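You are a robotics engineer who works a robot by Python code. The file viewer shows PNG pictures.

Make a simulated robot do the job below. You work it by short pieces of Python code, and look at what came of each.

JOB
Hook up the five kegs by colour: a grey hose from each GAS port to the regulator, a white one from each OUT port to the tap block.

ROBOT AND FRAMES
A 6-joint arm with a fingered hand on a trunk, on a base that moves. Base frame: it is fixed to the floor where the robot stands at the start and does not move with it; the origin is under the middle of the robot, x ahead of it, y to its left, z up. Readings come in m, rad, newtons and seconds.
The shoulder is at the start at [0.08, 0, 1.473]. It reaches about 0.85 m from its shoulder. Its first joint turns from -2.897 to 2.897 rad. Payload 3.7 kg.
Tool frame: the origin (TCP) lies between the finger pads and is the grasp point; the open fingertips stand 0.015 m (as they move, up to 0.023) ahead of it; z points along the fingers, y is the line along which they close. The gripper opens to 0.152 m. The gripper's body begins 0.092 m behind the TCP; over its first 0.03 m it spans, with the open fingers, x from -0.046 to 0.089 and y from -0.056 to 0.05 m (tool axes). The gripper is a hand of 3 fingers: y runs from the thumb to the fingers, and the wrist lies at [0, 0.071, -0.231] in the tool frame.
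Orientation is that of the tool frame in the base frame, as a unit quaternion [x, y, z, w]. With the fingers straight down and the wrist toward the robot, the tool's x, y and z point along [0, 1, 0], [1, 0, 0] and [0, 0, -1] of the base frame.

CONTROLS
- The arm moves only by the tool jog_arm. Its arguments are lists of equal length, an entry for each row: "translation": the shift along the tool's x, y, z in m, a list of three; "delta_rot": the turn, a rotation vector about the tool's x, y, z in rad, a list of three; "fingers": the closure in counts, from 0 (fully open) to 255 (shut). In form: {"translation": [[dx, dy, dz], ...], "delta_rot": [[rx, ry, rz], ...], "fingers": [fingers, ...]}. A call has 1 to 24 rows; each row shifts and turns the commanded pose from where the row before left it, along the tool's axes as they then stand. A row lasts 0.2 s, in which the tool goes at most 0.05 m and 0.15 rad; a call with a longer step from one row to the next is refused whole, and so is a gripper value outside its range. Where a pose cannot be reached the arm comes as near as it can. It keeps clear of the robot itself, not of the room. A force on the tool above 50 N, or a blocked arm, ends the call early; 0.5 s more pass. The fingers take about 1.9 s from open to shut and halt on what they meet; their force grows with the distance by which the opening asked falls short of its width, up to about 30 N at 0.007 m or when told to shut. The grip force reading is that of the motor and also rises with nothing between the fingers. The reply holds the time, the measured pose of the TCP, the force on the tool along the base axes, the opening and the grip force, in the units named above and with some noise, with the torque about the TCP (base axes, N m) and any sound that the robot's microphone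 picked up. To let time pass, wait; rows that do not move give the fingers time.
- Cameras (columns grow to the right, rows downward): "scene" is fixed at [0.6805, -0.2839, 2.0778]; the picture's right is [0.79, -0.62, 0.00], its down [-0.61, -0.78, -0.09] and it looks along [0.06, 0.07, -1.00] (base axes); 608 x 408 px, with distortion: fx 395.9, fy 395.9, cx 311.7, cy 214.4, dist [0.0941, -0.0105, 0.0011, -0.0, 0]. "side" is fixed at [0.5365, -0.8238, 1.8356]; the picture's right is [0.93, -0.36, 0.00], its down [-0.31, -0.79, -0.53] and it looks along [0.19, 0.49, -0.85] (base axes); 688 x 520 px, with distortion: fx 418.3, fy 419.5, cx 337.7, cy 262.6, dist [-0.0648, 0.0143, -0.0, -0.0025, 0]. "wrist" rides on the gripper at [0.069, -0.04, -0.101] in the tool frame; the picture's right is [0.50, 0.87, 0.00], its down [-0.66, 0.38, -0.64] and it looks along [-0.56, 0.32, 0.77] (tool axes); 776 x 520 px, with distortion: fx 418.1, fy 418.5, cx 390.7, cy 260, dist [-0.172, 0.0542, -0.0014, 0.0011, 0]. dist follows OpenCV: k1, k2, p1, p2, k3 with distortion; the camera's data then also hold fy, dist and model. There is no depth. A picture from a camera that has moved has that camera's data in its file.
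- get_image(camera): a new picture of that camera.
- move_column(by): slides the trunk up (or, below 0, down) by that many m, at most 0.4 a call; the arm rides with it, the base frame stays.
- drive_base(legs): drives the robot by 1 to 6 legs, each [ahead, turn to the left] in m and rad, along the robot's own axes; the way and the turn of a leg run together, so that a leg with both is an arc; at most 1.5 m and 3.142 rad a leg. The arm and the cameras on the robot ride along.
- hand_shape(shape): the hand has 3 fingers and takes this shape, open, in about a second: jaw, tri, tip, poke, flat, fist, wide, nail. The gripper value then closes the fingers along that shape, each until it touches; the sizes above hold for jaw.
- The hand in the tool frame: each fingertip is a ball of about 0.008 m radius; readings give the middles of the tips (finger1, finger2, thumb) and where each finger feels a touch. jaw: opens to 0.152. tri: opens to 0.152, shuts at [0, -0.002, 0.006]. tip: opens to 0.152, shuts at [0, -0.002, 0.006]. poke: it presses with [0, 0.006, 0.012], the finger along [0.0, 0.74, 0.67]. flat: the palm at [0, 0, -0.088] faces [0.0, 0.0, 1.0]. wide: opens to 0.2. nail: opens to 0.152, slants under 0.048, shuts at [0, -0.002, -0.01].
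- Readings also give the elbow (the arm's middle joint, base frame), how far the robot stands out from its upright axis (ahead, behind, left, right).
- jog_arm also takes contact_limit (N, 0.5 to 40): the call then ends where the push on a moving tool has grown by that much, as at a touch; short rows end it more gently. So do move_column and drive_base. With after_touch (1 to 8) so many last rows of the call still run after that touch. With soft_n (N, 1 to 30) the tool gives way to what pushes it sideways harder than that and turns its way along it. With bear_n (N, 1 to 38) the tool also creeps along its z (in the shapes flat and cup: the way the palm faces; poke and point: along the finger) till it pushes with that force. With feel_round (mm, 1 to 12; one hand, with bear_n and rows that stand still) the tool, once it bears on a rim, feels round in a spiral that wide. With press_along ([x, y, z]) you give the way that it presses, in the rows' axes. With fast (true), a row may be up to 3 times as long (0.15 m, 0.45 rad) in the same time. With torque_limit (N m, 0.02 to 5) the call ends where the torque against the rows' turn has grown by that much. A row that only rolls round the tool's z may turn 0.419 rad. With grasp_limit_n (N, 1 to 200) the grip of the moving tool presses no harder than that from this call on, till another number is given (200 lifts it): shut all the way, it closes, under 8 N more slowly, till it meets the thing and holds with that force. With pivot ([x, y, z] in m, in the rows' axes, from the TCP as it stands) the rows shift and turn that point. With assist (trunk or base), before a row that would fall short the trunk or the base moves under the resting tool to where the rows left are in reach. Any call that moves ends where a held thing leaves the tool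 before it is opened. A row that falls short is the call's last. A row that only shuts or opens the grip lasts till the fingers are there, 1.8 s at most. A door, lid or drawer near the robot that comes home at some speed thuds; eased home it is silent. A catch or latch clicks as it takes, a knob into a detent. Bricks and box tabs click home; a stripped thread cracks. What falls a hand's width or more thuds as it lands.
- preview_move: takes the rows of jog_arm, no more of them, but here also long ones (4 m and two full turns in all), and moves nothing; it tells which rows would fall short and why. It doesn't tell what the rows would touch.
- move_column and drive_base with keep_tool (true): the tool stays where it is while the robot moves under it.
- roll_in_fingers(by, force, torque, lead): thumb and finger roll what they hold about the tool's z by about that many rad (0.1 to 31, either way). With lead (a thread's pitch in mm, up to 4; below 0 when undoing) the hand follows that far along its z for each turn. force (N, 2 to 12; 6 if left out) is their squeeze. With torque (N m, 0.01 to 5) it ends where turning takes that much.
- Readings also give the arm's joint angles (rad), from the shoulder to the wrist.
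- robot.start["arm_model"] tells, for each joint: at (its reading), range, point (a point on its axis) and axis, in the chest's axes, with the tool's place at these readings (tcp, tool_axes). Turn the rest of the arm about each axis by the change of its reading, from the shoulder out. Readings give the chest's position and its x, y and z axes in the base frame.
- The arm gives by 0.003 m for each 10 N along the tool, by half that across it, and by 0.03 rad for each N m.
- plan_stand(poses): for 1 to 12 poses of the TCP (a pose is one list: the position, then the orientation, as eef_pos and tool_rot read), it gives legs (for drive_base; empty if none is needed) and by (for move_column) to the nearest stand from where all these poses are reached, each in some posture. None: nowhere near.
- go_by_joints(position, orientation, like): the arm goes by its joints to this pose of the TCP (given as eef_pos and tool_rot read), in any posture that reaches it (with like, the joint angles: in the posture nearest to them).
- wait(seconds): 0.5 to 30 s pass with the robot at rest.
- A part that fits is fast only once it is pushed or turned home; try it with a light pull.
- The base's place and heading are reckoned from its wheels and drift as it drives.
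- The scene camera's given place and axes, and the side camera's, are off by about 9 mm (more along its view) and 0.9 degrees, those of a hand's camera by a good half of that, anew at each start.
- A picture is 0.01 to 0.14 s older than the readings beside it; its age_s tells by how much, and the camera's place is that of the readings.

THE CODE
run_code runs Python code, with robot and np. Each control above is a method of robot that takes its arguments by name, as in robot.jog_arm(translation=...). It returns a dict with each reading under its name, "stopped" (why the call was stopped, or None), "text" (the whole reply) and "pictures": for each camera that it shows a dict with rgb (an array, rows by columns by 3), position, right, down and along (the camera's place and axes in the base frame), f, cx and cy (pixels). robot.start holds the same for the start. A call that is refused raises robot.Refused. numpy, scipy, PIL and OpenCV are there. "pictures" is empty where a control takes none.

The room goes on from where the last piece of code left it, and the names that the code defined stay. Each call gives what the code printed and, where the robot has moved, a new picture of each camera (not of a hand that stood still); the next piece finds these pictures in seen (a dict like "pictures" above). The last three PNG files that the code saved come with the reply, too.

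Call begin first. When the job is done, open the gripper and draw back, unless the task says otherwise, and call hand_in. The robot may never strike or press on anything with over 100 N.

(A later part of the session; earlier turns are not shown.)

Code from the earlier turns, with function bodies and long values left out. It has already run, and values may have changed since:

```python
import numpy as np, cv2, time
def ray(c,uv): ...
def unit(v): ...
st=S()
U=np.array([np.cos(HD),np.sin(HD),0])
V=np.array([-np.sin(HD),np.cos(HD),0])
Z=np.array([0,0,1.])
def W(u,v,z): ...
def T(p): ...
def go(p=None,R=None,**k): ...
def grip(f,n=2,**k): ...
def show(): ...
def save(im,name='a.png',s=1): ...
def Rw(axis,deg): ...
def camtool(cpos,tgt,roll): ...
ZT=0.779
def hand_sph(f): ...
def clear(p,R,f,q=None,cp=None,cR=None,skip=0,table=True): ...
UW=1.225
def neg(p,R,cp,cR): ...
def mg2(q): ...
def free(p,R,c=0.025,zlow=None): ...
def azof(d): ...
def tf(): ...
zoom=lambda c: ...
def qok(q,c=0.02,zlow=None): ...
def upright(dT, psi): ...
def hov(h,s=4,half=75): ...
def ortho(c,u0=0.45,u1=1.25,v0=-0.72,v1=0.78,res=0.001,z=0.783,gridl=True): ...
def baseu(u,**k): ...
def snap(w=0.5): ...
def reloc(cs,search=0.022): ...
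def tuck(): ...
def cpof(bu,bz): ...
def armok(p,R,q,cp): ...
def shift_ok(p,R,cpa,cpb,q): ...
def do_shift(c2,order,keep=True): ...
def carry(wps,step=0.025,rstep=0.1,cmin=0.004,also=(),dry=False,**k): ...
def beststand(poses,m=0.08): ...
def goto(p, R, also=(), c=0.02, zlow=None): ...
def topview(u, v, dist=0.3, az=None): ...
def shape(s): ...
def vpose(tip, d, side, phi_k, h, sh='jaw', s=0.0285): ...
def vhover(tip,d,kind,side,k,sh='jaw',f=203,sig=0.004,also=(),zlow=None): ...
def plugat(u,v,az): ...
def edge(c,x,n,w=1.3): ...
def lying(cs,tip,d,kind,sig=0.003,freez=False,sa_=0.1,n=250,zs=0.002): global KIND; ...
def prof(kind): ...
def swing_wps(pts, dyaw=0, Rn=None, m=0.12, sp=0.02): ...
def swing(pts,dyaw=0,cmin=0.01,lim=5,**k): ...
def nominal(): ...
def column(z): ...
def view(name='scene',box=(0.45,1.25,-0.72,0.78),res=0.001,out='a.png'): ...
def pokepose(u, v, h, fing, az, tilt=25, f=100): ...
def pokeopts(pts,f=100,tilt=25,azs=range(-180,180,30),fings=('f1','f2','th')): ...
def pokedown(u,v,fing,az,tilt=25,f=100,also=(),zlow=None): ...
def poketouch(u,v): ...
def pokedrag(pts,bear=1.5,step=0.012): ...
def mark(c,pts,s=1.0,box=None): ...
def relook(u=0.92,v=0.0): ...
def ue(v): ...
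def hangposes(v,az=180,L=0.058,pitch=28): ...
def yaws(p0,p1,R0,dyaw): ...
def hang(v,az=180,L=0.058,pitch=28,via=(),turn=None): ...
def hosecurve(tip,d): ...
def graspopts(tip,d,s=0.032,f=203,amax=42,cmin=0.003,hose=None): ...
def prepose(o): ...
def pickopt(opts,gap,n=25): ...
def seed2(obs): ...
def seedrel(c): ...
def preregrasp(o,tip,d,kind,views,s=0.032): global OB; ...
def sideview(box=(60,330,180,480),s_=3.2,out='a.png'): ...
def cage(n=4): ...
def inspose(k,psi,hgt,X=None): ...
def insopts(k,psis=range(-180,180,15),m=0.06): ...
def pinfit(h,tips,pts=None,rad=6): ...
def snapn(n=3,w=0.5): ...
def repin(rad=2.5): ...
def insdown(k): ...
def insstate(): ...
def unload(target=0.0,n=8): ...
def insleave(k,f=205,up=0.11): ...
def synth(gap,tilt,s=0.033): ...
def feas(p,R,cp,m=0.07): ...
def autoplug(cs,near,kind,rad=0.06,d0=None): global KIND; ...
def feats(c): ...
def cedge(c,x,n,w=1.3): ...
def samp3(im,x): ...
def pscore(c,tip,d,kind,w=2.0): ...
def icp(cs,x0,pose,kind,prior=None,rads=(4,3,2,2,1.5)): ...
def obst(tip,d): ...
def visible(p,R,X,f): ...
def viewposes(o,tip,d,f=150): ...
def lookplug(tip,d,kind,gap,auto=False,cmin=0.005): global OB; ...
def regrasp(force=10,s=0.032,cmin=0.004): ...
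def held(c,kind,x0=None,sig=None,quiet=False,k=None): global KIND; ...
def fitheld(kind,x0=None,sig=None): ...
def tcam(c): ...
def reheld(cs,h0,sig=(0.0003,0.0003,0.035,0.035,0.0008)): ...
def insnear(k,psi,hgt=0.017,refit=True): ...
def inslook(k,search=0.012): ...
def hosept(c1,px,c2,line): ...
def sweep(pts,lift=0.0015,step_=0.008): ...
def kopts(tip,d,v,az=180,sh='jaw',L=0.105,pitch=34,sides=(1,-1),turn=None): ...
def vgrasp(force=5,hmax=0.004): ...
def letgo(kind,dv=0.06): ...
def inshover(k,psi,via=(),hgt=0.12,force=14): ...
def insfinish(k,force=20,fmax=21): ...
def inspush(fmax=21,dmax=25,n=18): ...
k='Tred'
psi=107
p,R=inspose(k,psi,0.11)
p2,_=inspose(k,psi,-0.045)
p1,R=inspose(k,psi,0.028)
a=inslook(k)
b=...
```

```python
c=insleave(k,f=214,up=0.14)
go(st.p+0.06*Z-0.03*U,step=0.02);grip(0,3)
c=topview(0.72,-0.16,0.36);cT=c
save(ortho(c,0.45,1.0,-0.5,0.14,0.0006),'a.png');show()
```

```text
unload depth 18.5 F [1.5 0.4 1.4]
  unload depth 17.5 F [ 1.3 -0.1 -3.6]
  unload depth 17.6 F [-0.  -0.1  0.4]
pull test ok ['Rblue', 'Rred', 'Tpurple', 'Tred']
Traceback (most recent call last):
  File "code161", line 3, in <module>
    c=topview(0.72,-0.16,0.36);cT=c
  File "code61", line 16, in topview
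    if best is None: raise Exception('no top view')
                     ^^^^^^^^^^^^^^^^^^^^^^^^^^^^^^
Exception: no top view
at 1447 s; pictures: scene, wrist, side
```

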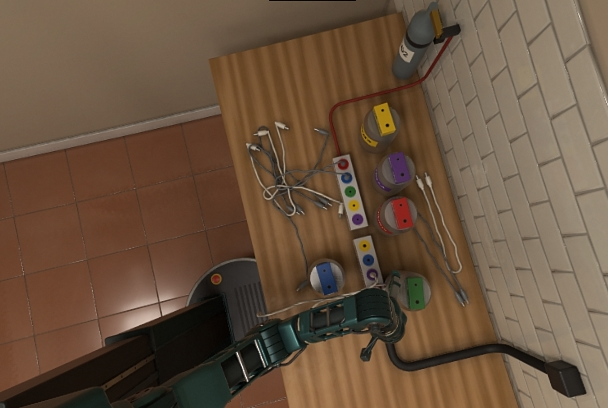

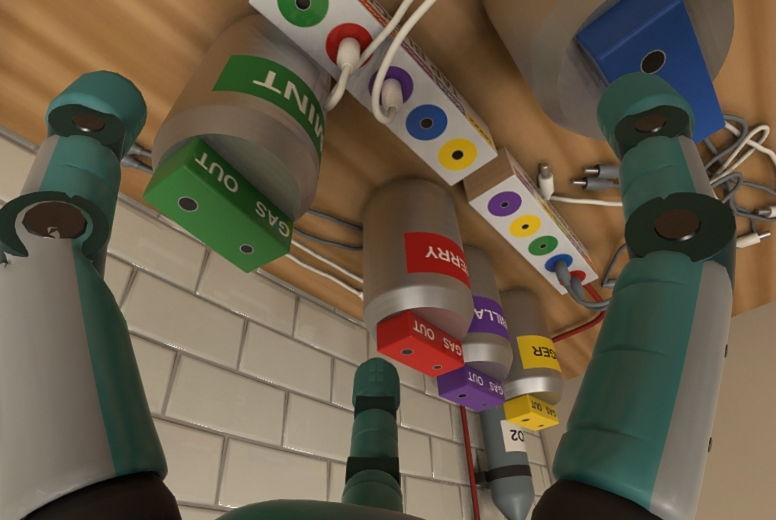

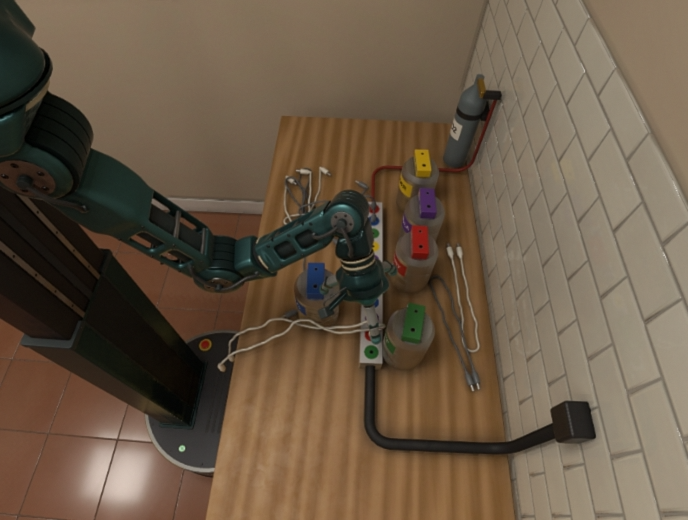

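```python
src='''
def topview(u,v,dist=0.3,back=0.05,dv=0.0,cmin=0.03):
    best=None
    for roll in range(-180,180,15):
        p,R=camtool(W(u-back,v+dv,ZT+dist),W(u,v,ZT),roll)
        if clear(p,R,st.f)[0]<cmin+0.005: continue
        q=feas(p,R,st.cp,0.1)
        if q is not None and qok(q,cmin): sc=np.abs(q-st.q).sum()
        else:
            b=beststand([(p,R)],0.1)
            if b is None: continue
            sc=10-10*b[0]+0.3*np.abs(neg(p,R,b[1],st.cR)-st.q).sum()
        if best is None or sc<best[0]: best=(sc,p,R)
    if best is None: raise Exception('no top view')
    goto(best[1],best[2],c=cmin);return snapn(2)
'''
exec(src);open('/workdir/runs/start0/lib9.py','a').write(src)
OB=OB2=None
go(st.p+0.08*Z,step=0.03)
c=topview(1.13,-0.12,0.42,back=0.08,dv=-0.08);cT=c;reloc(c,0.008);c=snapn(2);cT=c
save(ortho(c,0.82,1.26,-0.46,0.26,0.0006),'a.png');show()
```

```text
Traceback (most recent call last):
  File "code162", line 19, in <module>
    go(st.p+0.08*Z,step=0.03)
    ~~^^^^^^^^^^^^^^^^^^^^^^^
Exception: path not ok q=[-0.1597  0.504   1.9479 -0.6664 -2.0071 -2.1221] margin 0.00 jump 0.07 err 0.0442
at 1447 s; pictures: none, as the robot has not moved
```

```python
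c=topview(1.13,-0.12,0.42,back=0.08,dv=-0.08);cT=c;reloc(c,0.008);c=snapn(2);cT=c
save(ortho(c,0.82,1.26,-0.46,0.26,0.0006),'a.png');show()
```

```text
reloc n 4 of 4 shift [0.6 2.4 0. ] turn -0.10 deg res 0.9
uvz [ 1.076  -0.1786  1.0751] z-axis [ 0.4657 -0.4192 -0.7794] y-axis [-0.8616 -0.014  -0.5073] q [-0.168  0.565  1.199 -0.805 -0.672 -2.707] F [-0.4, -0.7, -0.2] open 0.1523 gf 0.0 chest [ 0.3566 -0.1554  1.4725]
at 1453 s; pictures: scene, wrist, side, a.png
```

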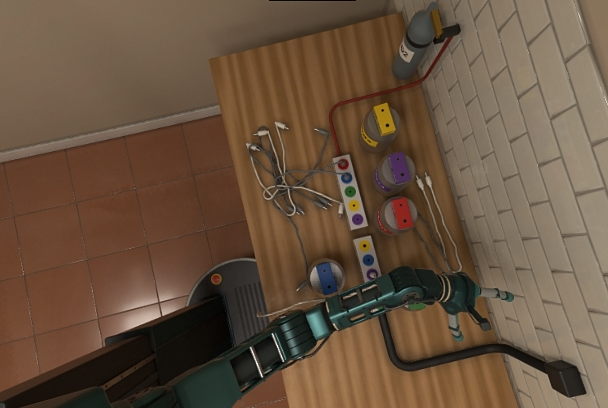

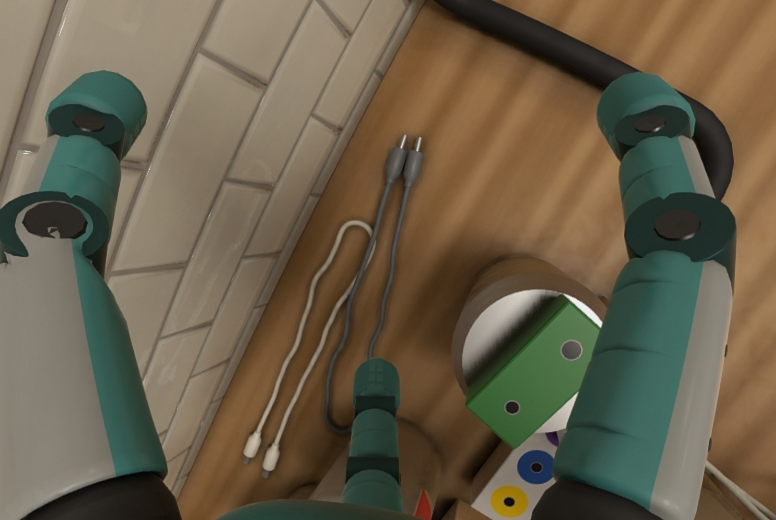

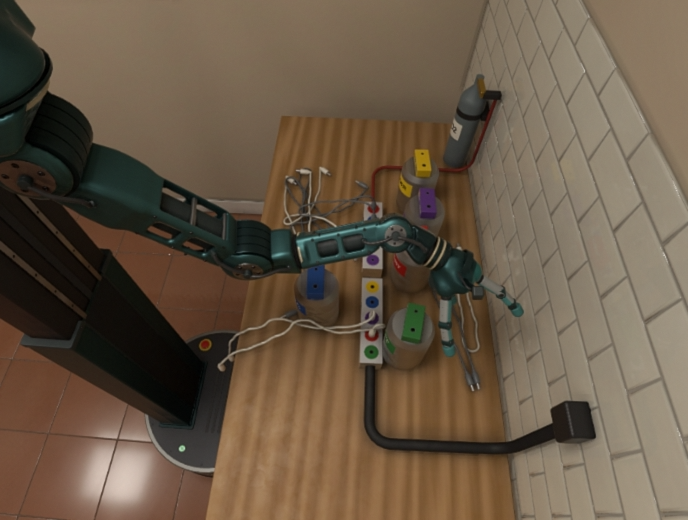

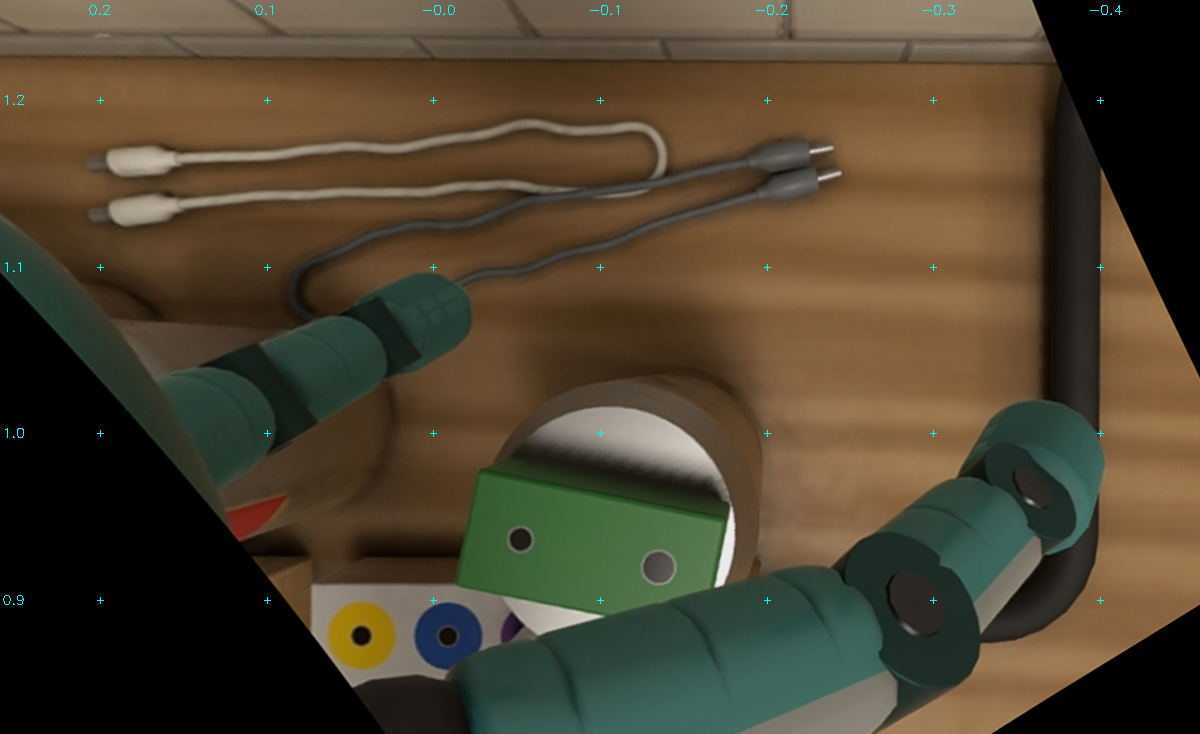

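```python
pts=[(1.137,-0.125),(1.125,-0.175),(1.085,-0.215)]
pokeopts(pts,f=130,tilt=20);print('press on plug');pokeopts([(1.150,-0.214),(1.07,-0.26)],f=130,tilt=20)
cp0=st.cp.copy();st.cp=st.cp-0.15*V;print('base v -0.30');pokeopts(pts,f=130,tilt=20);st.cp=cp0
```

```text
press on plug
base v -0.30
at 1453 s; pictures: none, as the robot has not moved
```

```python
def pokewhy(pts,f,tilt,azs,fings=('f1','f2','th')):
  for fing in fings:
    for az in azs:
        L=[pokepose(u,v,0,fing,az,tilt,f) for u,v in pts];cl=min(clear(p+0.002*Z,R,f,table=False) for p,R in L)
        if cl[0]<0.0: continue
        out=[]
        for bz in (1.37,1.32,1.27,1.22,1.17):
            cp=cpof(0.5,bz);q=neg(*L[0],cp,st.cR);out.append('-' if q is None else ('m' if mg2(q)<0.07 else ('ok' if armok(*L[0],q,cp) else 'arm')))
        print(fing,az,'%.3f %s %d'%cl,out)
print(UW);pokewhy(pts,150,20,range(-180,180,30))
cp0=st.cp.copy();st.cp=st.cp-0.15*V;print('base v -0.30');pokewhy(pts,150,20,range(-180,180,30));st.cp=cp0
```

```text
1.225
f1 -120 0.009 wall 17 ['m', 'm', 'm', 'm', 'm']
f1 150 0.001 kegG 23 ['-', '-', 'arm', 'arm', 'arm']
f2 -120 0.009 wall 3 ['-', '-', '-', '-', 'arm']
f2 60 0.022 kegG 3 ['-', '-', '-', 'arm', 'arm']
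th -30 0.009 kegG 7 ['-', 'ok', 'ok', 'arm', 'arm']
th 120 0.009 wall 3 ['-', '-', '-', 'arm', 'm']
th 150 0.009 wall 1 ['-', '-', '-', 'ok', 'm']
base v -0.30
f1 -120 0.009 wall 17 ['m', 'arm', 'arm', 'arm', 'arm']
f1 150 0.001 kegG 23 ['-', '-', '-', '-', '-']
f2 -120 0.009 wall 3 ['-', '-', '-', '-', 'arm']
f2 60 0.022 kegG 3 ['-', '-', '-', '-', '-']
th -30 0.009 kegG 7 ['-', '-', '-', 'ok', 'arm']
th 120 0.009 wall 3 ['-', '-', '-', '-', 'ok']
th 150 0.009 wall 1 ['-', '-', '-', '-', '-']
at 1453 s; pictures: none, as the robot has not moved
```

```python
pts=[(1.137,-0.13),(1.125,-0.18),(1.085,-0.225),(1.06,-0.24)]
for f,tl in ((150,20),(170,20),(170,15)):
    print(f,tl);pokeopts(pts,f=f,tilt=tl,azs=range(-90,31,15),fings=('th',))
kopts(*plugat(1.05,-0.265,-115),-0.36)
```

```text
150 20
170 20
170 15
side 1 k 2 phi -145 [ 0.47 -0.16  1.42] q7 -2.55 clr 0.005 headG hang (3, array([ 0.04, -0.15,  1.37]))
side -1 k 0 phi 155 [ 0.5  -0.16  1.37] q7 -1.51 clr 0.017 kegG hang (3, array([ 0.24, -0.15,  1.47]))
side -1 k 1 phi -85 [ 0.5  -0.16  1.42] q7 1.86 clr 0.017 kegG hang (4, array([ 0.08, -0.15,  1.42]))
at 1453 s; pictures: none, as the robot has not moved
```

```python
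for f,tl,az in ((150,20,-30),(150,20,-45),(170,15,-30),(170,15,-60),(200,20,-150),(255,30,-150)):
  for fing in ('th','f1','f2'):
    out=[]
    for u,v in pts:
        p,R=pokepose(u,v,0,fing,az,tl,f);cl=clear(p+0.002*Z,R,f,table=False)
        ok=[(bu,bz) for bu in (0.47,0.5) for bz in (1.37,1.32,1.27) if feas(p,R,cpof(bu,bz),0.06) is not None and feas(p+0.05*Z,R,cpof(bu,bz),0.04) is not None]
        out.append('%d%s/%d'%(cl[0]*1000,cl[1][-2:],len(ok)))
    print(f,tl,az,fing,out)
```

```text
150 20 -30 th ['22gG/2', '21gG/2', '11gG/3', '-4gG/4']
150 20 -30 f1 ['-15ll/0', '-3ll/0', '11gG/0', '-4gG/0']
150 20 -30 f2 ['-56ll/0', '-44ll/0', '-15gG/0', '-15dG/0']
150 20 -45 th ['20gG/1', '15gG/2', '12gG/3', '6gG/4']
150 20 -45 f1 ['-23ll/0', '-11ll/0', '12gG/1', '6gG/0']
150 20 -45 f2 ['-57ll/0', '-45ll/0', '-12gG/0', '-20gG/0']
170 15 -30 th ['23gG/2', '27gG/3', '17gG/3', '1gG/4']
170 15 -30 f1 ['-12ll/0', '0ll/0', '17gG/0', '1gG/0']
170 15 -30 f2 ['-44ll/0', '-32ll/0', '-22gG/0', '-18gG/0']
170 15 -60 th ['27gG/1', '13gG/2', '8gG/2', '9gG/3']
170 15 -60 f1 ['-23ll/0', '-11ll/1', '8gG/3', '9gG/5']
170 15 -60 f2 ['-44ll/0', '-32ll/0', '-5gG/0', '-24gG/0']
200 20 -150 th ['9gG/0', '-21gG/0', '-34gG/0', '-21gG/2']
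200 20 -150 f1 ['-8dG/1', '-8dG/1', '-2dG/3', '13dG/5']
200 20 -150 f2 ['4ll/1', '16ll/3', '24gG/4', '21gG/5']
255 30 -150 th ['-21gG/2', '-47gG/1', '-19gG/4', '3gG/3']
255 30 -150 f1 ['-41dG/2', '-33dG/3', '15gG/6', '17gG/6']
255 30 -150 f2 ['7gG/0', '13gG/3', '20gG/5', '17gG/5']
at 1453 s; pictures: none, as the robot has not moved
```

```python
pts=[(1.137,-0.13),(1.125,-0.18),(1.087,-0.226)]
c=pokedown(*pts[0],'th',-30,tilt=17,f=170,also=pts[1:]);save(mark(c,pts),'a.png');show()
```

```text
Traceback (most recent call last):
  File "code168", line 2, in <module>
    c=pokedown(*pts[0],'th',-30,tilt=17,f=170,also=pts[1:]);save(mark(c,pts),'a.png');show()
Exception: column would come too low
at 1461 s; pictures: scene, wrist, side
```

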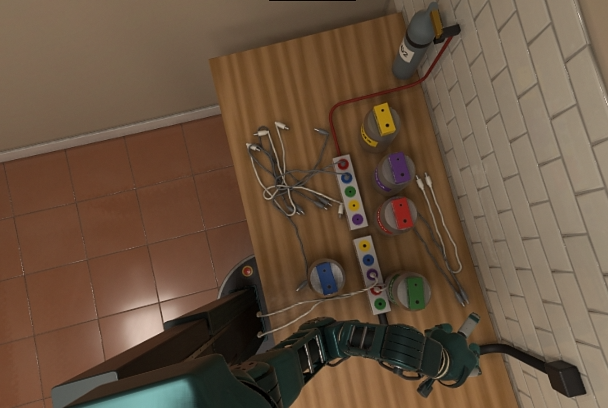

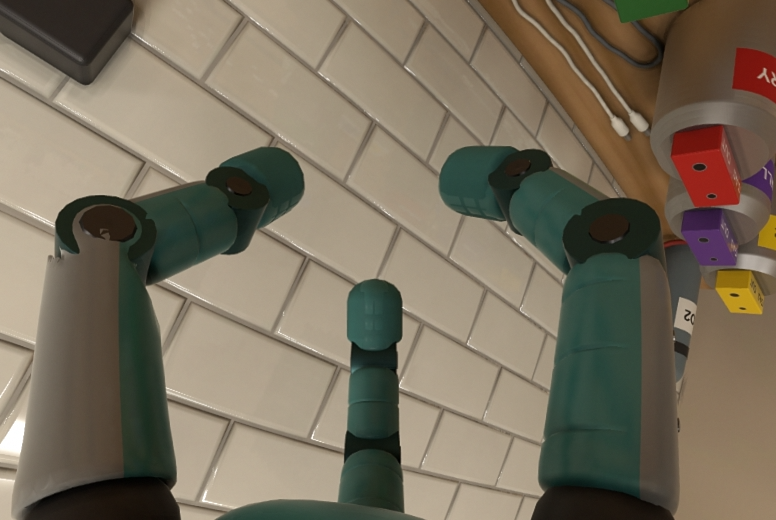

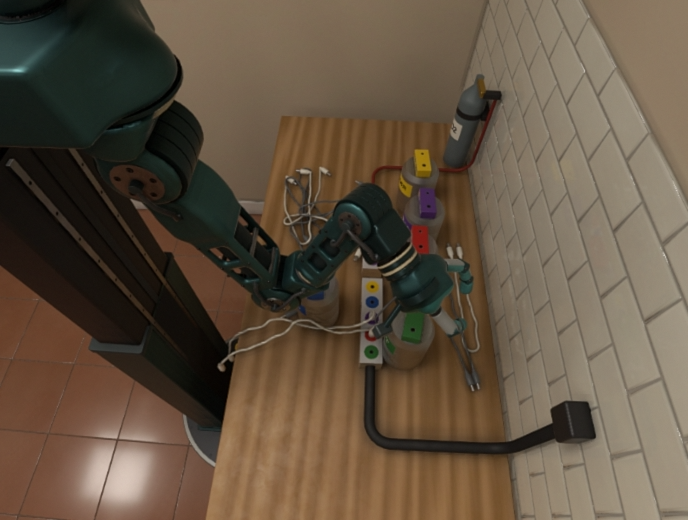

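```python
src='''
def goto(p,R,also=(),c=0.02,zlow=None):
    poses=[(p,R)]+list(also)
    if not all(feas(a,b,st.cp,0.1) is not None for a,b in poses):
        b=beststand(poses) or beststand(poses,0.05)
        if b is None: raise Exception('no stand')
        cp=b[1];done=False
        for mid,order in ((np.r_[cp[:2],st.cp[2]],'bz'),(np.r_[st.cp[:2],cp[2]],'zb')):
            qa=shift_ok(st.p,st.R,st.cp,mid,st.q)
            if qa is not None and shift_ok(st.p,st.R,mid,cp,qa) is not None: do_shift(cp,order);done=True;break
        if not done:
            if st.cp[2]<1.46: do_shift(np.r_[st.cp[:2],1.473],'z',False)
            if np.linalg.norm((cp-st.cp)[:2])>0.008: tuck();do_shift(cp,'b',False)
            dz=st.cp[2]-cp[2]
            if dz>0.012:
                q=neg(p+dz*Z,R,st.cp,st.cR)
                low=min(clear(p+t*Z,R,st.f,q,st.cp-(dz-t)*Z,st.cR)[0] for t in np.linspace(0,dz,12))
                if low<min(c,0.008): raise Exception('column would come too low')
                if OB is not None:
                    H=hand_sph(st.f)
                    if min((np.linalg.norm((p+t*Z+H[:,:3]@R.T)[:,None]-OB[None],axis=2)-H[:,3:4]).min() for t in np.linspace(0,dz,12))<0.008: raise Exception('descent meets a hose')
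                free(p+dz*Z,R,c=c,zlow=zlow);do_shift(cp,'z',False)
        print('  stand ->',T(st.cp).round(3))
    return free(p,R,c=c,zlow=zlow)
'''
exec(src);open('/workdir/runs/start0/lib9.py','a').write(src)
c=pokedown(*pts[0],'th',-30,tilt=17,f=170,also=pts[1:]);save(mark(c,pts),'a.png');show()
```

```text
stand -> [ 0.499 -0.156  1.322]
uvz [ 1.11   -0.114   0.8319] z-axis [-0.256   0.1389 -0.9566] y-axis [-0.8301  0.4756  0.2912] q [-0.099  0.81   0.745 -0.244 -1.23  -2.494] F [1.2, 0.3, 0.9] open 0.0511 gf 0.1 chest [ 0.4994 -0.1561  1.3222]
at 1473 s; pictures: scene, wrist, side, a.png
```

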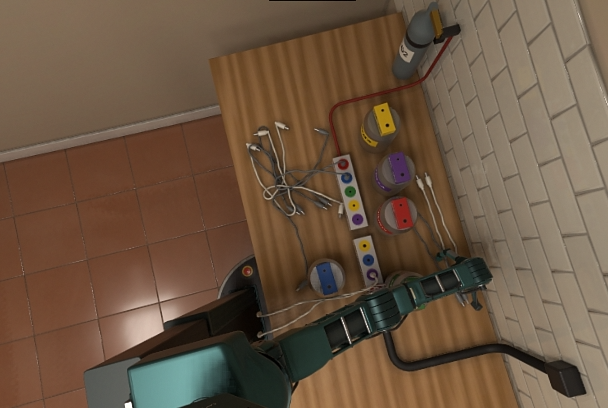

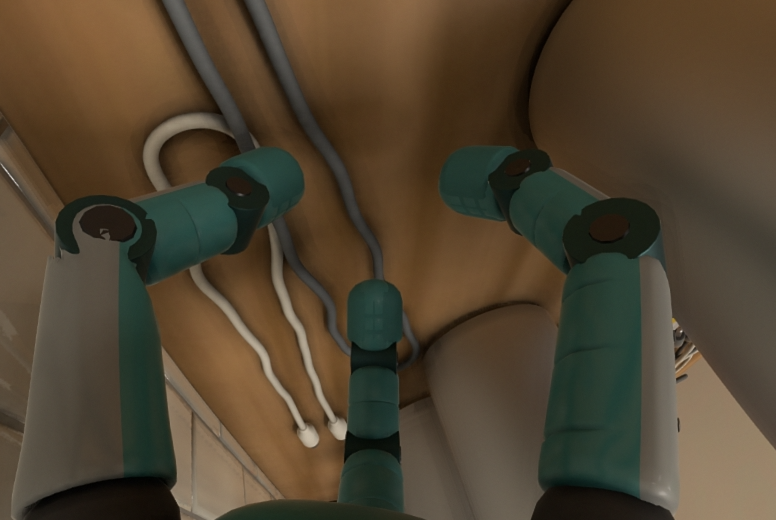

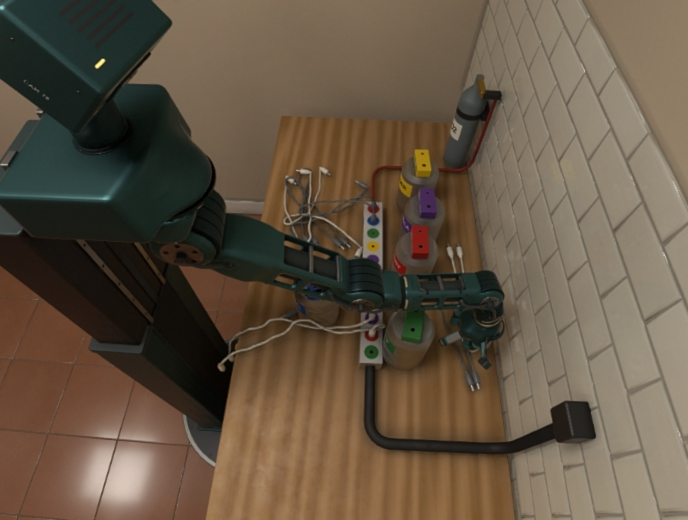

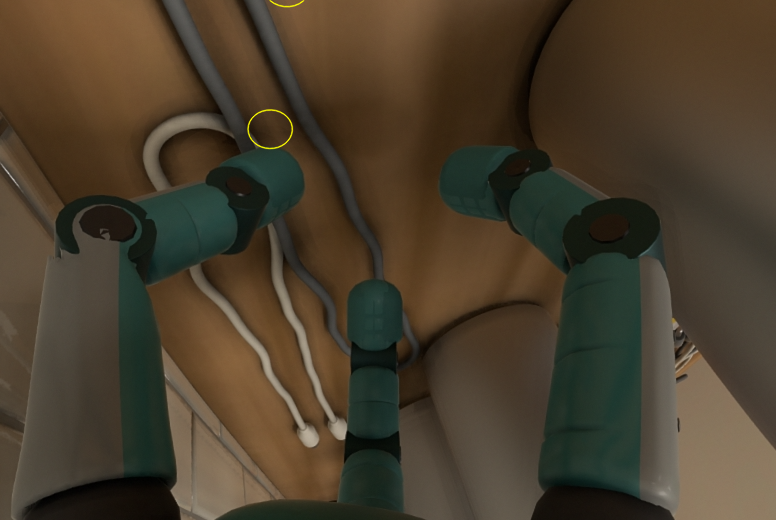

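```python
hh=poketouch(1.135,-0.13)
if hh<0.004: print(sweep(pts[1:],lift=0.001))
go(st.p+0.06*Z+0.01*U,step=0.012,contact_limit=4);c=snap();show()
```

```text
STOPPED: stopped in row 17: the force on the tool changed by as much as was asked; t
touch height 1.0 [None, None, [-0.0001, -0.0345, 0.0146]]
True
uvz [ 1.0692 -0.2122  0.8669] z-axis [-0.2547  0.1404 -0.9568] y-axis [-0.8259  0.483   0.2907] q [ 0.093  0.639  1.22  -0.168 -1.491 -2.738] F [0.3, -0.6, 0.7] open 0.0509 gf 0.2 chest [ 0.4986 -0.1577  1.3203]
at 1488 s; pictures: scene, wrist, side
```

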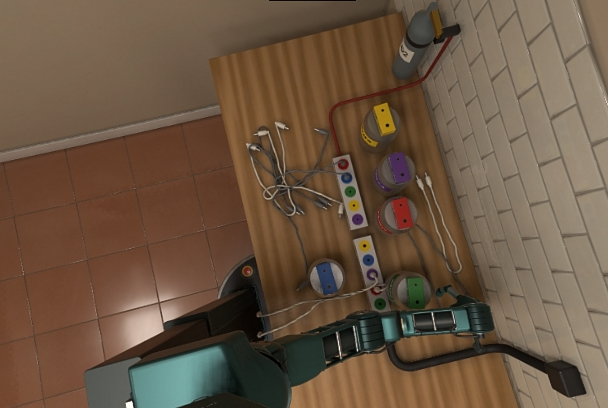

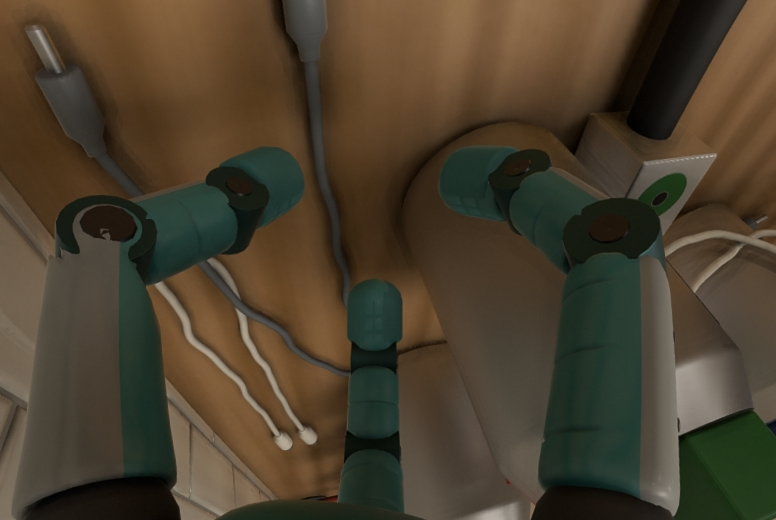

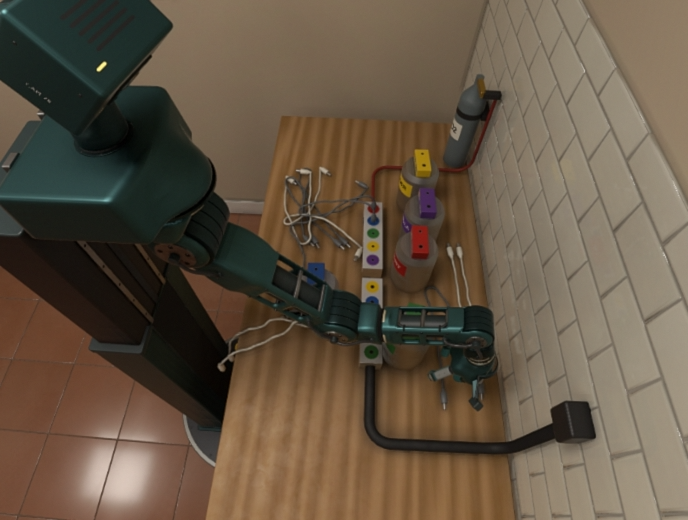

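```python
src='''
def pix(c,px,z=ZT+0.008):
    o,dv=ray(c,px);return o+dv*(z-o[2])/dv[2]
def plugpx(c,collar,toward):
    a,b=pix(c,collar),pix(c,toward);d=unit(b-a);return a+0.0525*d,d
'''
exec(src);open('/workdir/runs/start0/lib9.py','a').write(src)
tip,d=plugpx(c,(311,60),(305,2));print(T(tip),azof(d))
kopts(tip,d,-0.40)
```

```text
[ 1.0765 -0.2922  0.787 ] -89.56548658643578
side 1 k 1 phi 120 [ 0.5  -0.16  1.32] q7 -1.05 clr 0.032 kegG hang (6, array([ 0.32, -0.16,  1.47]))
side 1 k 2 phi -120 [ 0.5  -0.16  1.42] q7 2.70 clr 0.032 kegG hang fails at 3/38
side -1 k 0 phi -180 [ 0.5  -0.16  1.37] q7 -1.97 clr 0.026 headG hang (2, array([ 0.32, -0.16,  1.47]))
side -1 k 1 phi -60 [ 0.5  -0.16  1.32] q7 1.68 clr 0.031 wall hang (2, array([ 0.28, -0.15,  1.42]))
at 1488 s; pictures: none, as the robot has not moved
```

```python
save(vhover(tip,d,'g',-1,0),'a.png');print(st.fit)
if st.fit>0.5: print(vgrasp(6))
```

```text
stand -> [ 0.499 -0.156  1.367]
fit score 0.86 rms 0.31 n 125 tip [ 1.0787 -0.2912  0.787 ] az -88.7 el 0.0 moved [2.2 1.  0. ]
0.8578092
STOPPED: stopped in row 14: the force on the tool changed by as much as was asked; t
touch height 2.4 [[0.0177, 0.0137, 0.0161], None, None]
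  f 255 r [18.5 15.4 16.5] z [6.2 5.7 4.9] open 0.0199 gf 5.9 touch [[0.011, 0.007, 0.0081], [-0.0075, 0.0092, 0.0075], [0.005, -0.0133, 0.0068]] F [-0.1 -0.2 -0.4]
True
at 1505 s; pictures: scene, wrist, side, a.png
```

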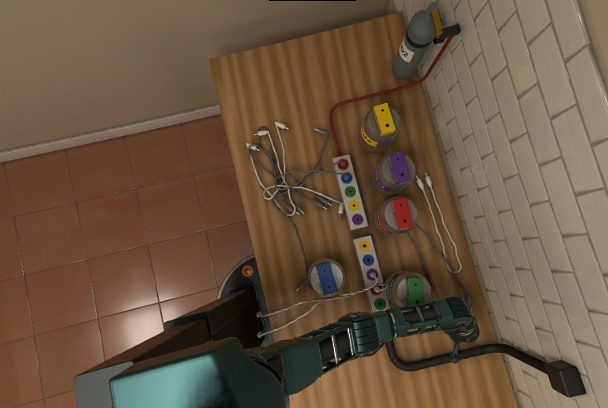

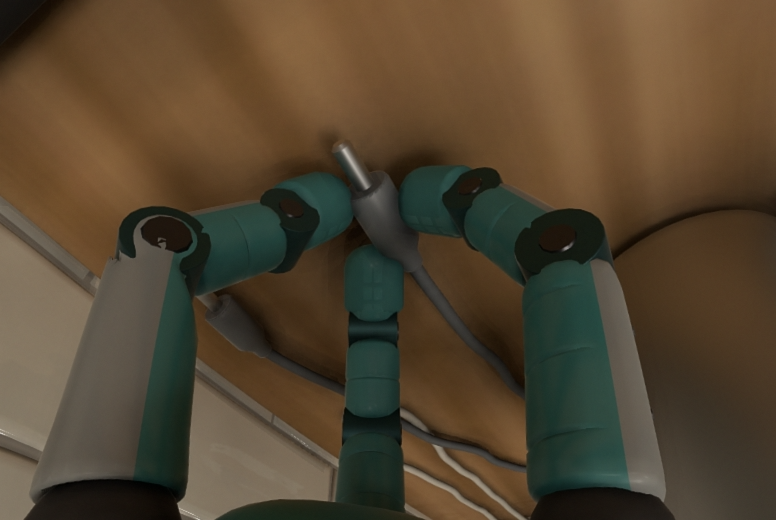

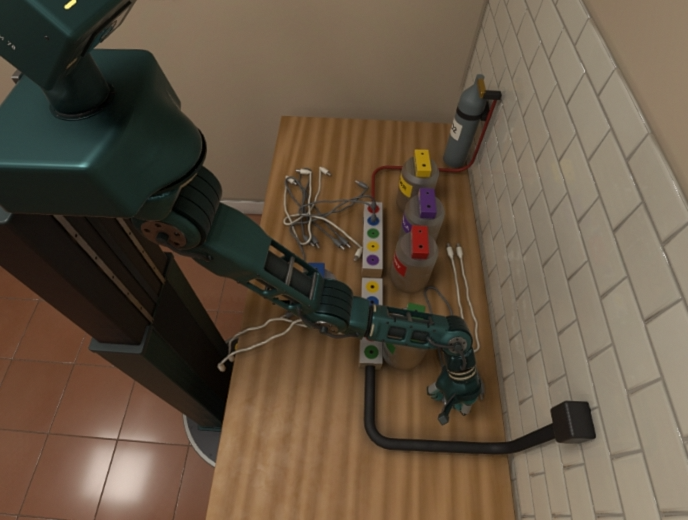

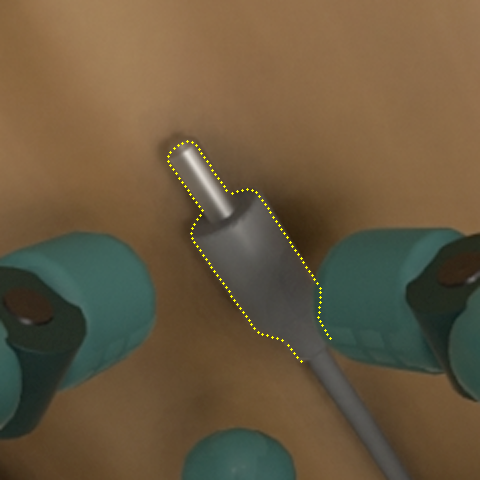

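```python
R0=st.R.copy()
print(carry([(W(1.07,-0.285,0.86),R0),(W(1.0,-0.34,0.875),Rw(Z,-25)@R0),(W(0.88,-0.40,0.87),Rw(Z,-55)@R0),(W(0.76,-0.42,0.85),Rw(Z,-75)@R0)],step=0.012));c=snap();tf()
```

```text
True
  f 255 r [18.5 15.4 16.1] z [6.2 5.7 6.2] open 0.019 gf 6.3 touch [[0.0113, 0.0061, 0.008], [-0.0076, 0.0088, 0.0079], [0.0049, -0.0129, 0.0082]] F [ 0.2  0.  -0.1]
at 1513 s; pictures: scene, wrist, side
```

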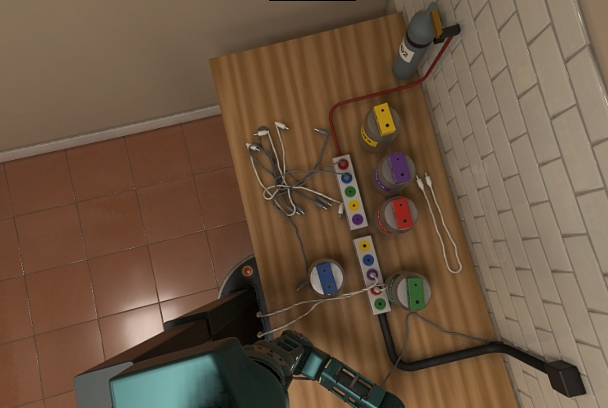

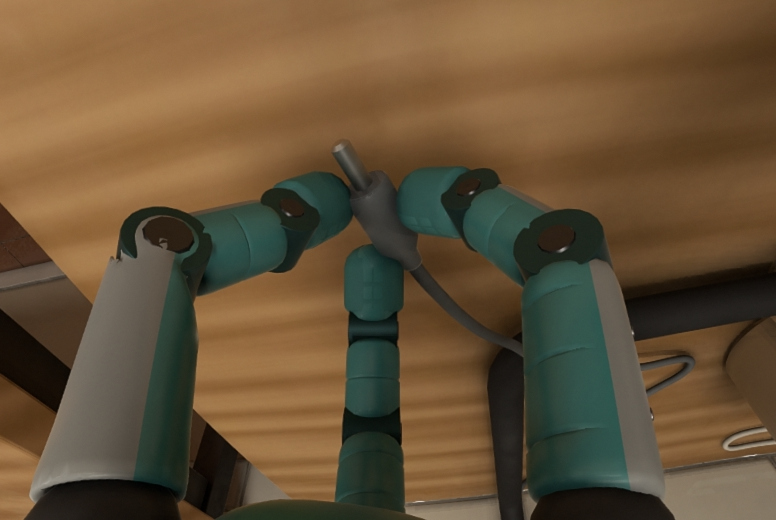

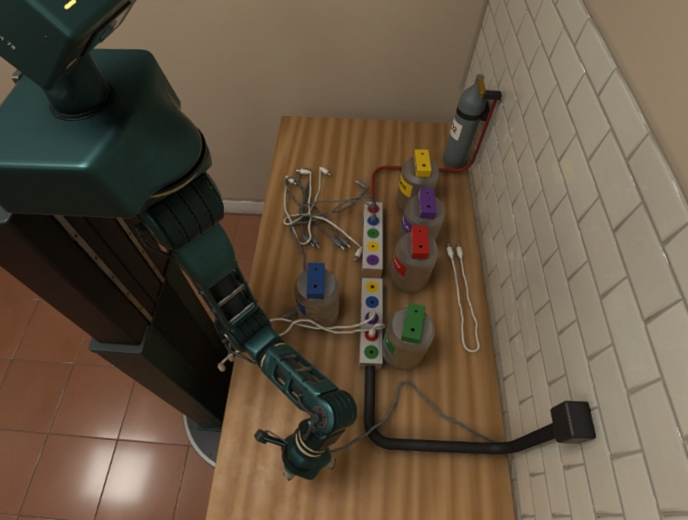

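```python
nominal();st.Rn=R0
if hang(-0.37,az=180,L=0.10,pitch=34): tH,dH=letgo('g')
```

```text
stand -> [ 0.283 -0.154  1.419]
  stand -> [ 0.242 -0.155  1.471]
  f 255 r [17.7 16.9 15.9] z [5.8 5.4 5.7] open 0.0188 gf 6.6 touch [[0.0101, 0.0058, 0.0075], [-0.0085, 0.009, 0.0078], [0.0053, -0.0121, 0.0085]] F [ 0.1 -0.3 -0.4]
fit score 0.83 rms 0.29 n 248 tip [ 0.4633 -0.3883  0.6879] az -164.0 el -57.2 moved [-8.5  2.1  4.3]
at 1542 s; pictures: scene, wrist, side, b.png
```

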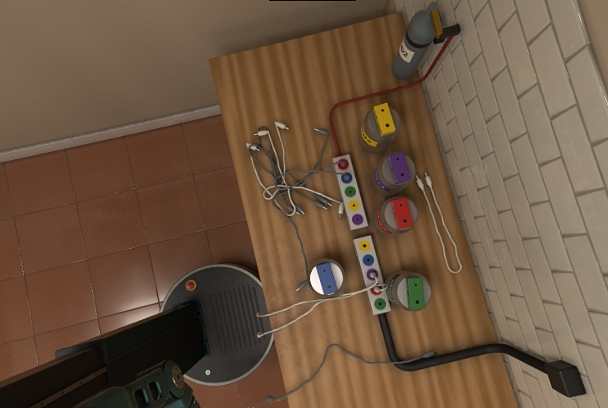

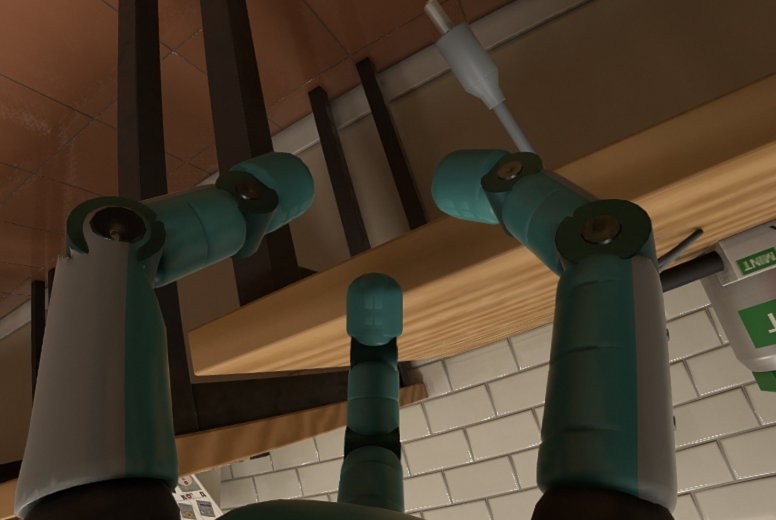

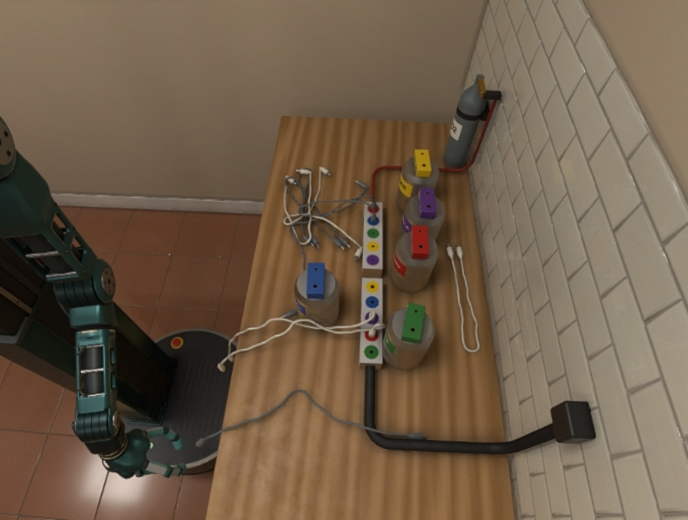

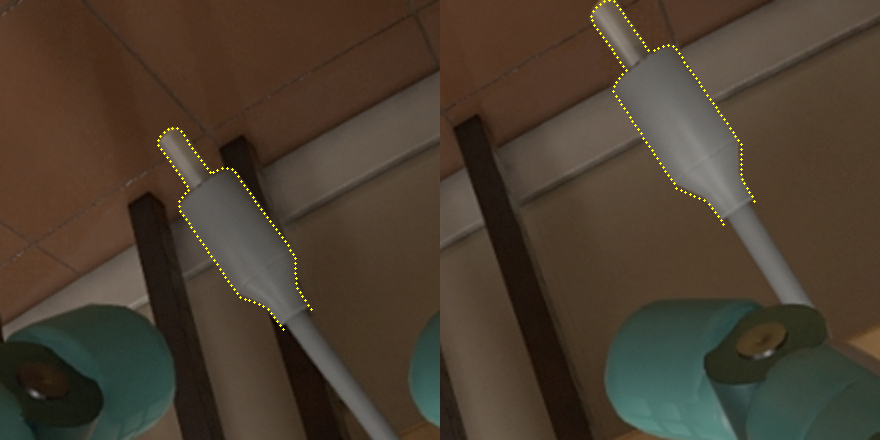

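```python
OB2=np.array([W(u,v,z) for u,v,z in [(0.548,-0.125,0.78),(0.53,-0.135,0.75),(0.53,-0.155,0.67),(0.548,-0.17,0.78),(0.52,-0.185,0.75),(0.52,-0.19,0.71),(0.52,-0.19,0.67)]]);OB=OB2
save(lookplug(tH,dH,'g',210,cmin=0.008),'a.png')
if st.fit>0.65 and regrasp(11,s=0.029,cmin=0.008):
    h=fitheld('g');save(hov(h),'b.png')
show()
```

```text
gap 210 a 15 ro -15 a1 15 a2 0 clr 10.3 stand [ 0.24 -0.15  1.47] q [ 0.63  0.07  0.83 -0.92 -0.58 -2.16]
  stand -> [ 0.199 -0.154  1.47 ]
fit score 0.72 rms 0.45 n 235 tip [ 0.4672 -0.3894  0.6861] az -164.3 el -58.6 moved [ 4.  -1.1 -1.8]
a 15 ro -15 clr 9.3
  f 255 r [16.1 15.5 10.7] z [6.  5.2 6. ] open 0.0107 gf 4.9 touch [[0.0076, 0.0055, 0.0068], [-0.0078, 0.0044, 0.0053], [-0.0001, -0.0055, 0.0061]] F [-0.   0.1  0.1]
cage centre [-0.2  2.6] R 7.9 gaps [123. 144.  93.] gf 10.6
held: score 3379 rms 0.44 n 118 pin 19 centre -0.5 2.7 tilt 12.5 4.8 s 28.8 tip [ 5.7  5.  33.1]
uvz [ 0.4826 -0.3867  0.7158] z-axis [-0.2728 -0.0766 -0.959 ] y-axis [-0.4997  0.8631  0.0732] q [ 0.571  0.208  0.627 -1.    -0.564 -1.993] F [-0.8, -0.2, 1.2] open 0.0108 gf 11.0 chest [ 0.2008 -0.1541  1.4703]
at 1565 s; pictures: scene, wrist, side, a.png, b.png
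```

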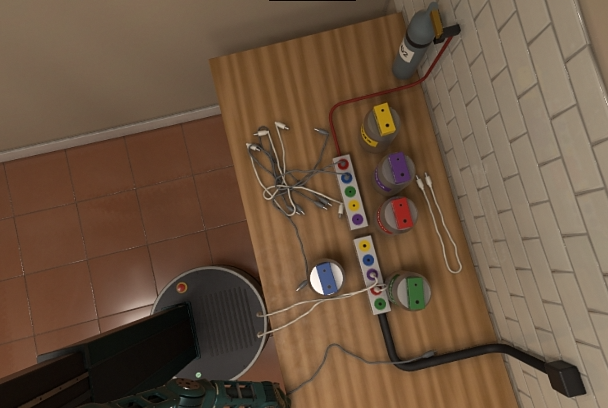

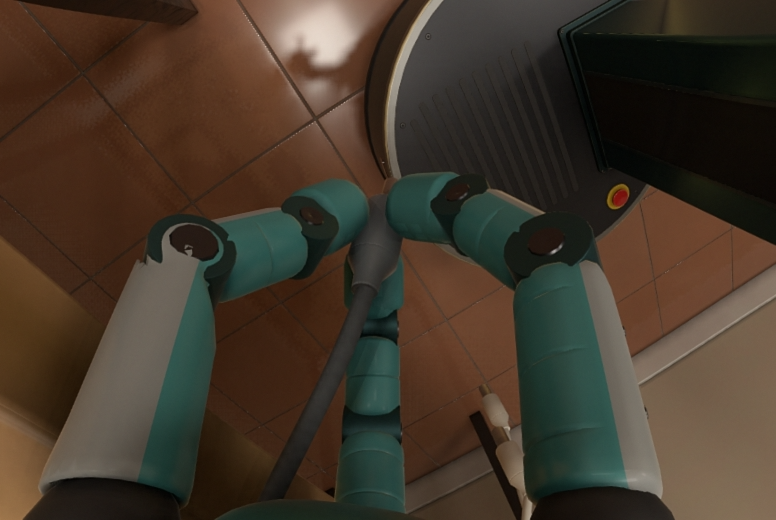

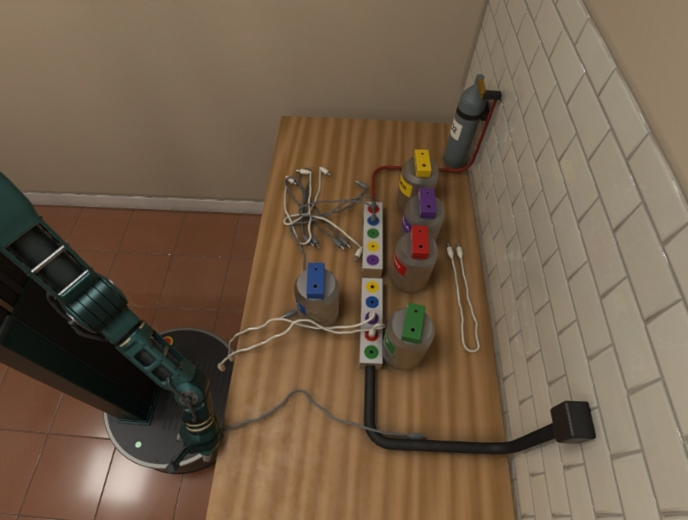

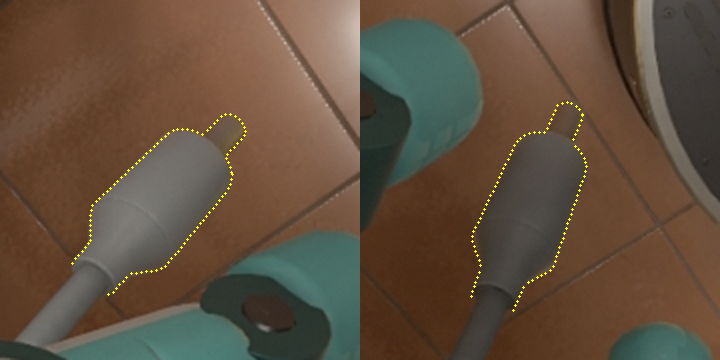

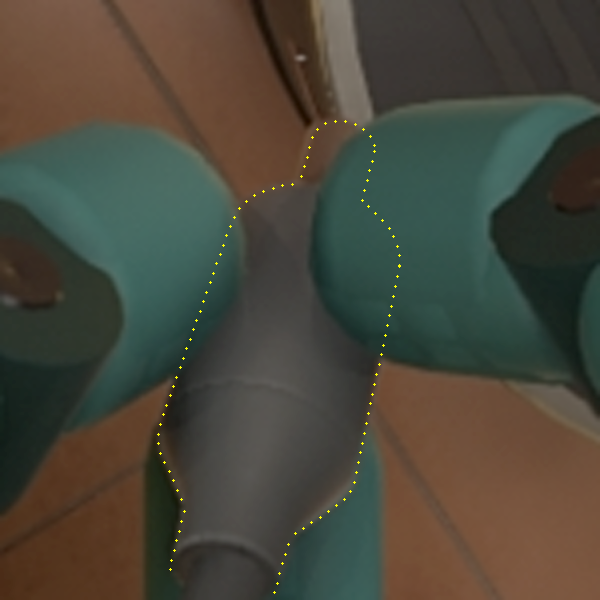

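```python
BU=np.array([-0.15,-0.1,-0.05,0.0,0.04,0.08,0.12,0.16,0.2,0.24,0.28,0.32,0.36,0.4,0.44,0.47,0.5])
insopts('Rpurple',range(45,160,15))
go(st.p+0.11*Z-0.01*U,step=0.015);st.Rn=upright(st.dT,112)
go(W(0.54,-0.38,0.92),st.Rn,step=0.015);nominal();baseu(0.12,keep_tool=True)
swing([W(0.68,-0.37,1.08),W(0.72,-0.38,1.25),W(0.72,-0.38,1.46)]);snap(1.0);tf()
baseu(-0.15);c=snap(1.0);tf()
```

```text
psi 105 clr 27.0 kegB [ 0.47 -0.16  1.47] score 0.12 q [-0.89  0.52  0.68 -0.73 -1.57 -0.74]
psi 120 clr 22.9 kegB [ 0.44 -0.16  1.47] score 0.23 q [-0.84  0.48  0.75 -0.82 -1.39 -0.98]
psi 135 clr 16.0 kegR [ 0.4  -0.16  1.47] score 0.24 q [-0.74  0.5   0.71 -0.87 -1.12 -1.2 ]
psi 150 clr 4.4 kegR [ 0.4  -0.16  1.47] score 0.24 q [-0.7   0.41  0.88 -0.82 -0.95 -1.48]
swing end [ 0.719 -0.382  1.46 ] tilt 24.0 q [ 0.33  1.15  1.88 -0.46 -1.87 -2.56] F [-0.1 -0.5 -0.3]
  f 255 r [14.3 15.5 10.7] z [5.2 6.1 4.7] open 0.0117 gf 10.6 touch [[0.0071, 0.0059, 0.0064], [-0.008, 0.0045, 0.005], [-0.0007, -0.0055, 0.0052]] F [ 0.2 -0.1 -0.6]
  f 255 r [14.3 15.5 10.7] z [5.2 6.1 4.7] open 0.0117 gf 10.7 touch [[0.0076, 0.0062, 0.0064], [-0.0085, 0.0053, 0.0049], [-0.0013, -0.0053, 0.0055]] F [ 0.1 -0.1 -0.4]
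at 1604 s; pictures: scene, wrist, side
```

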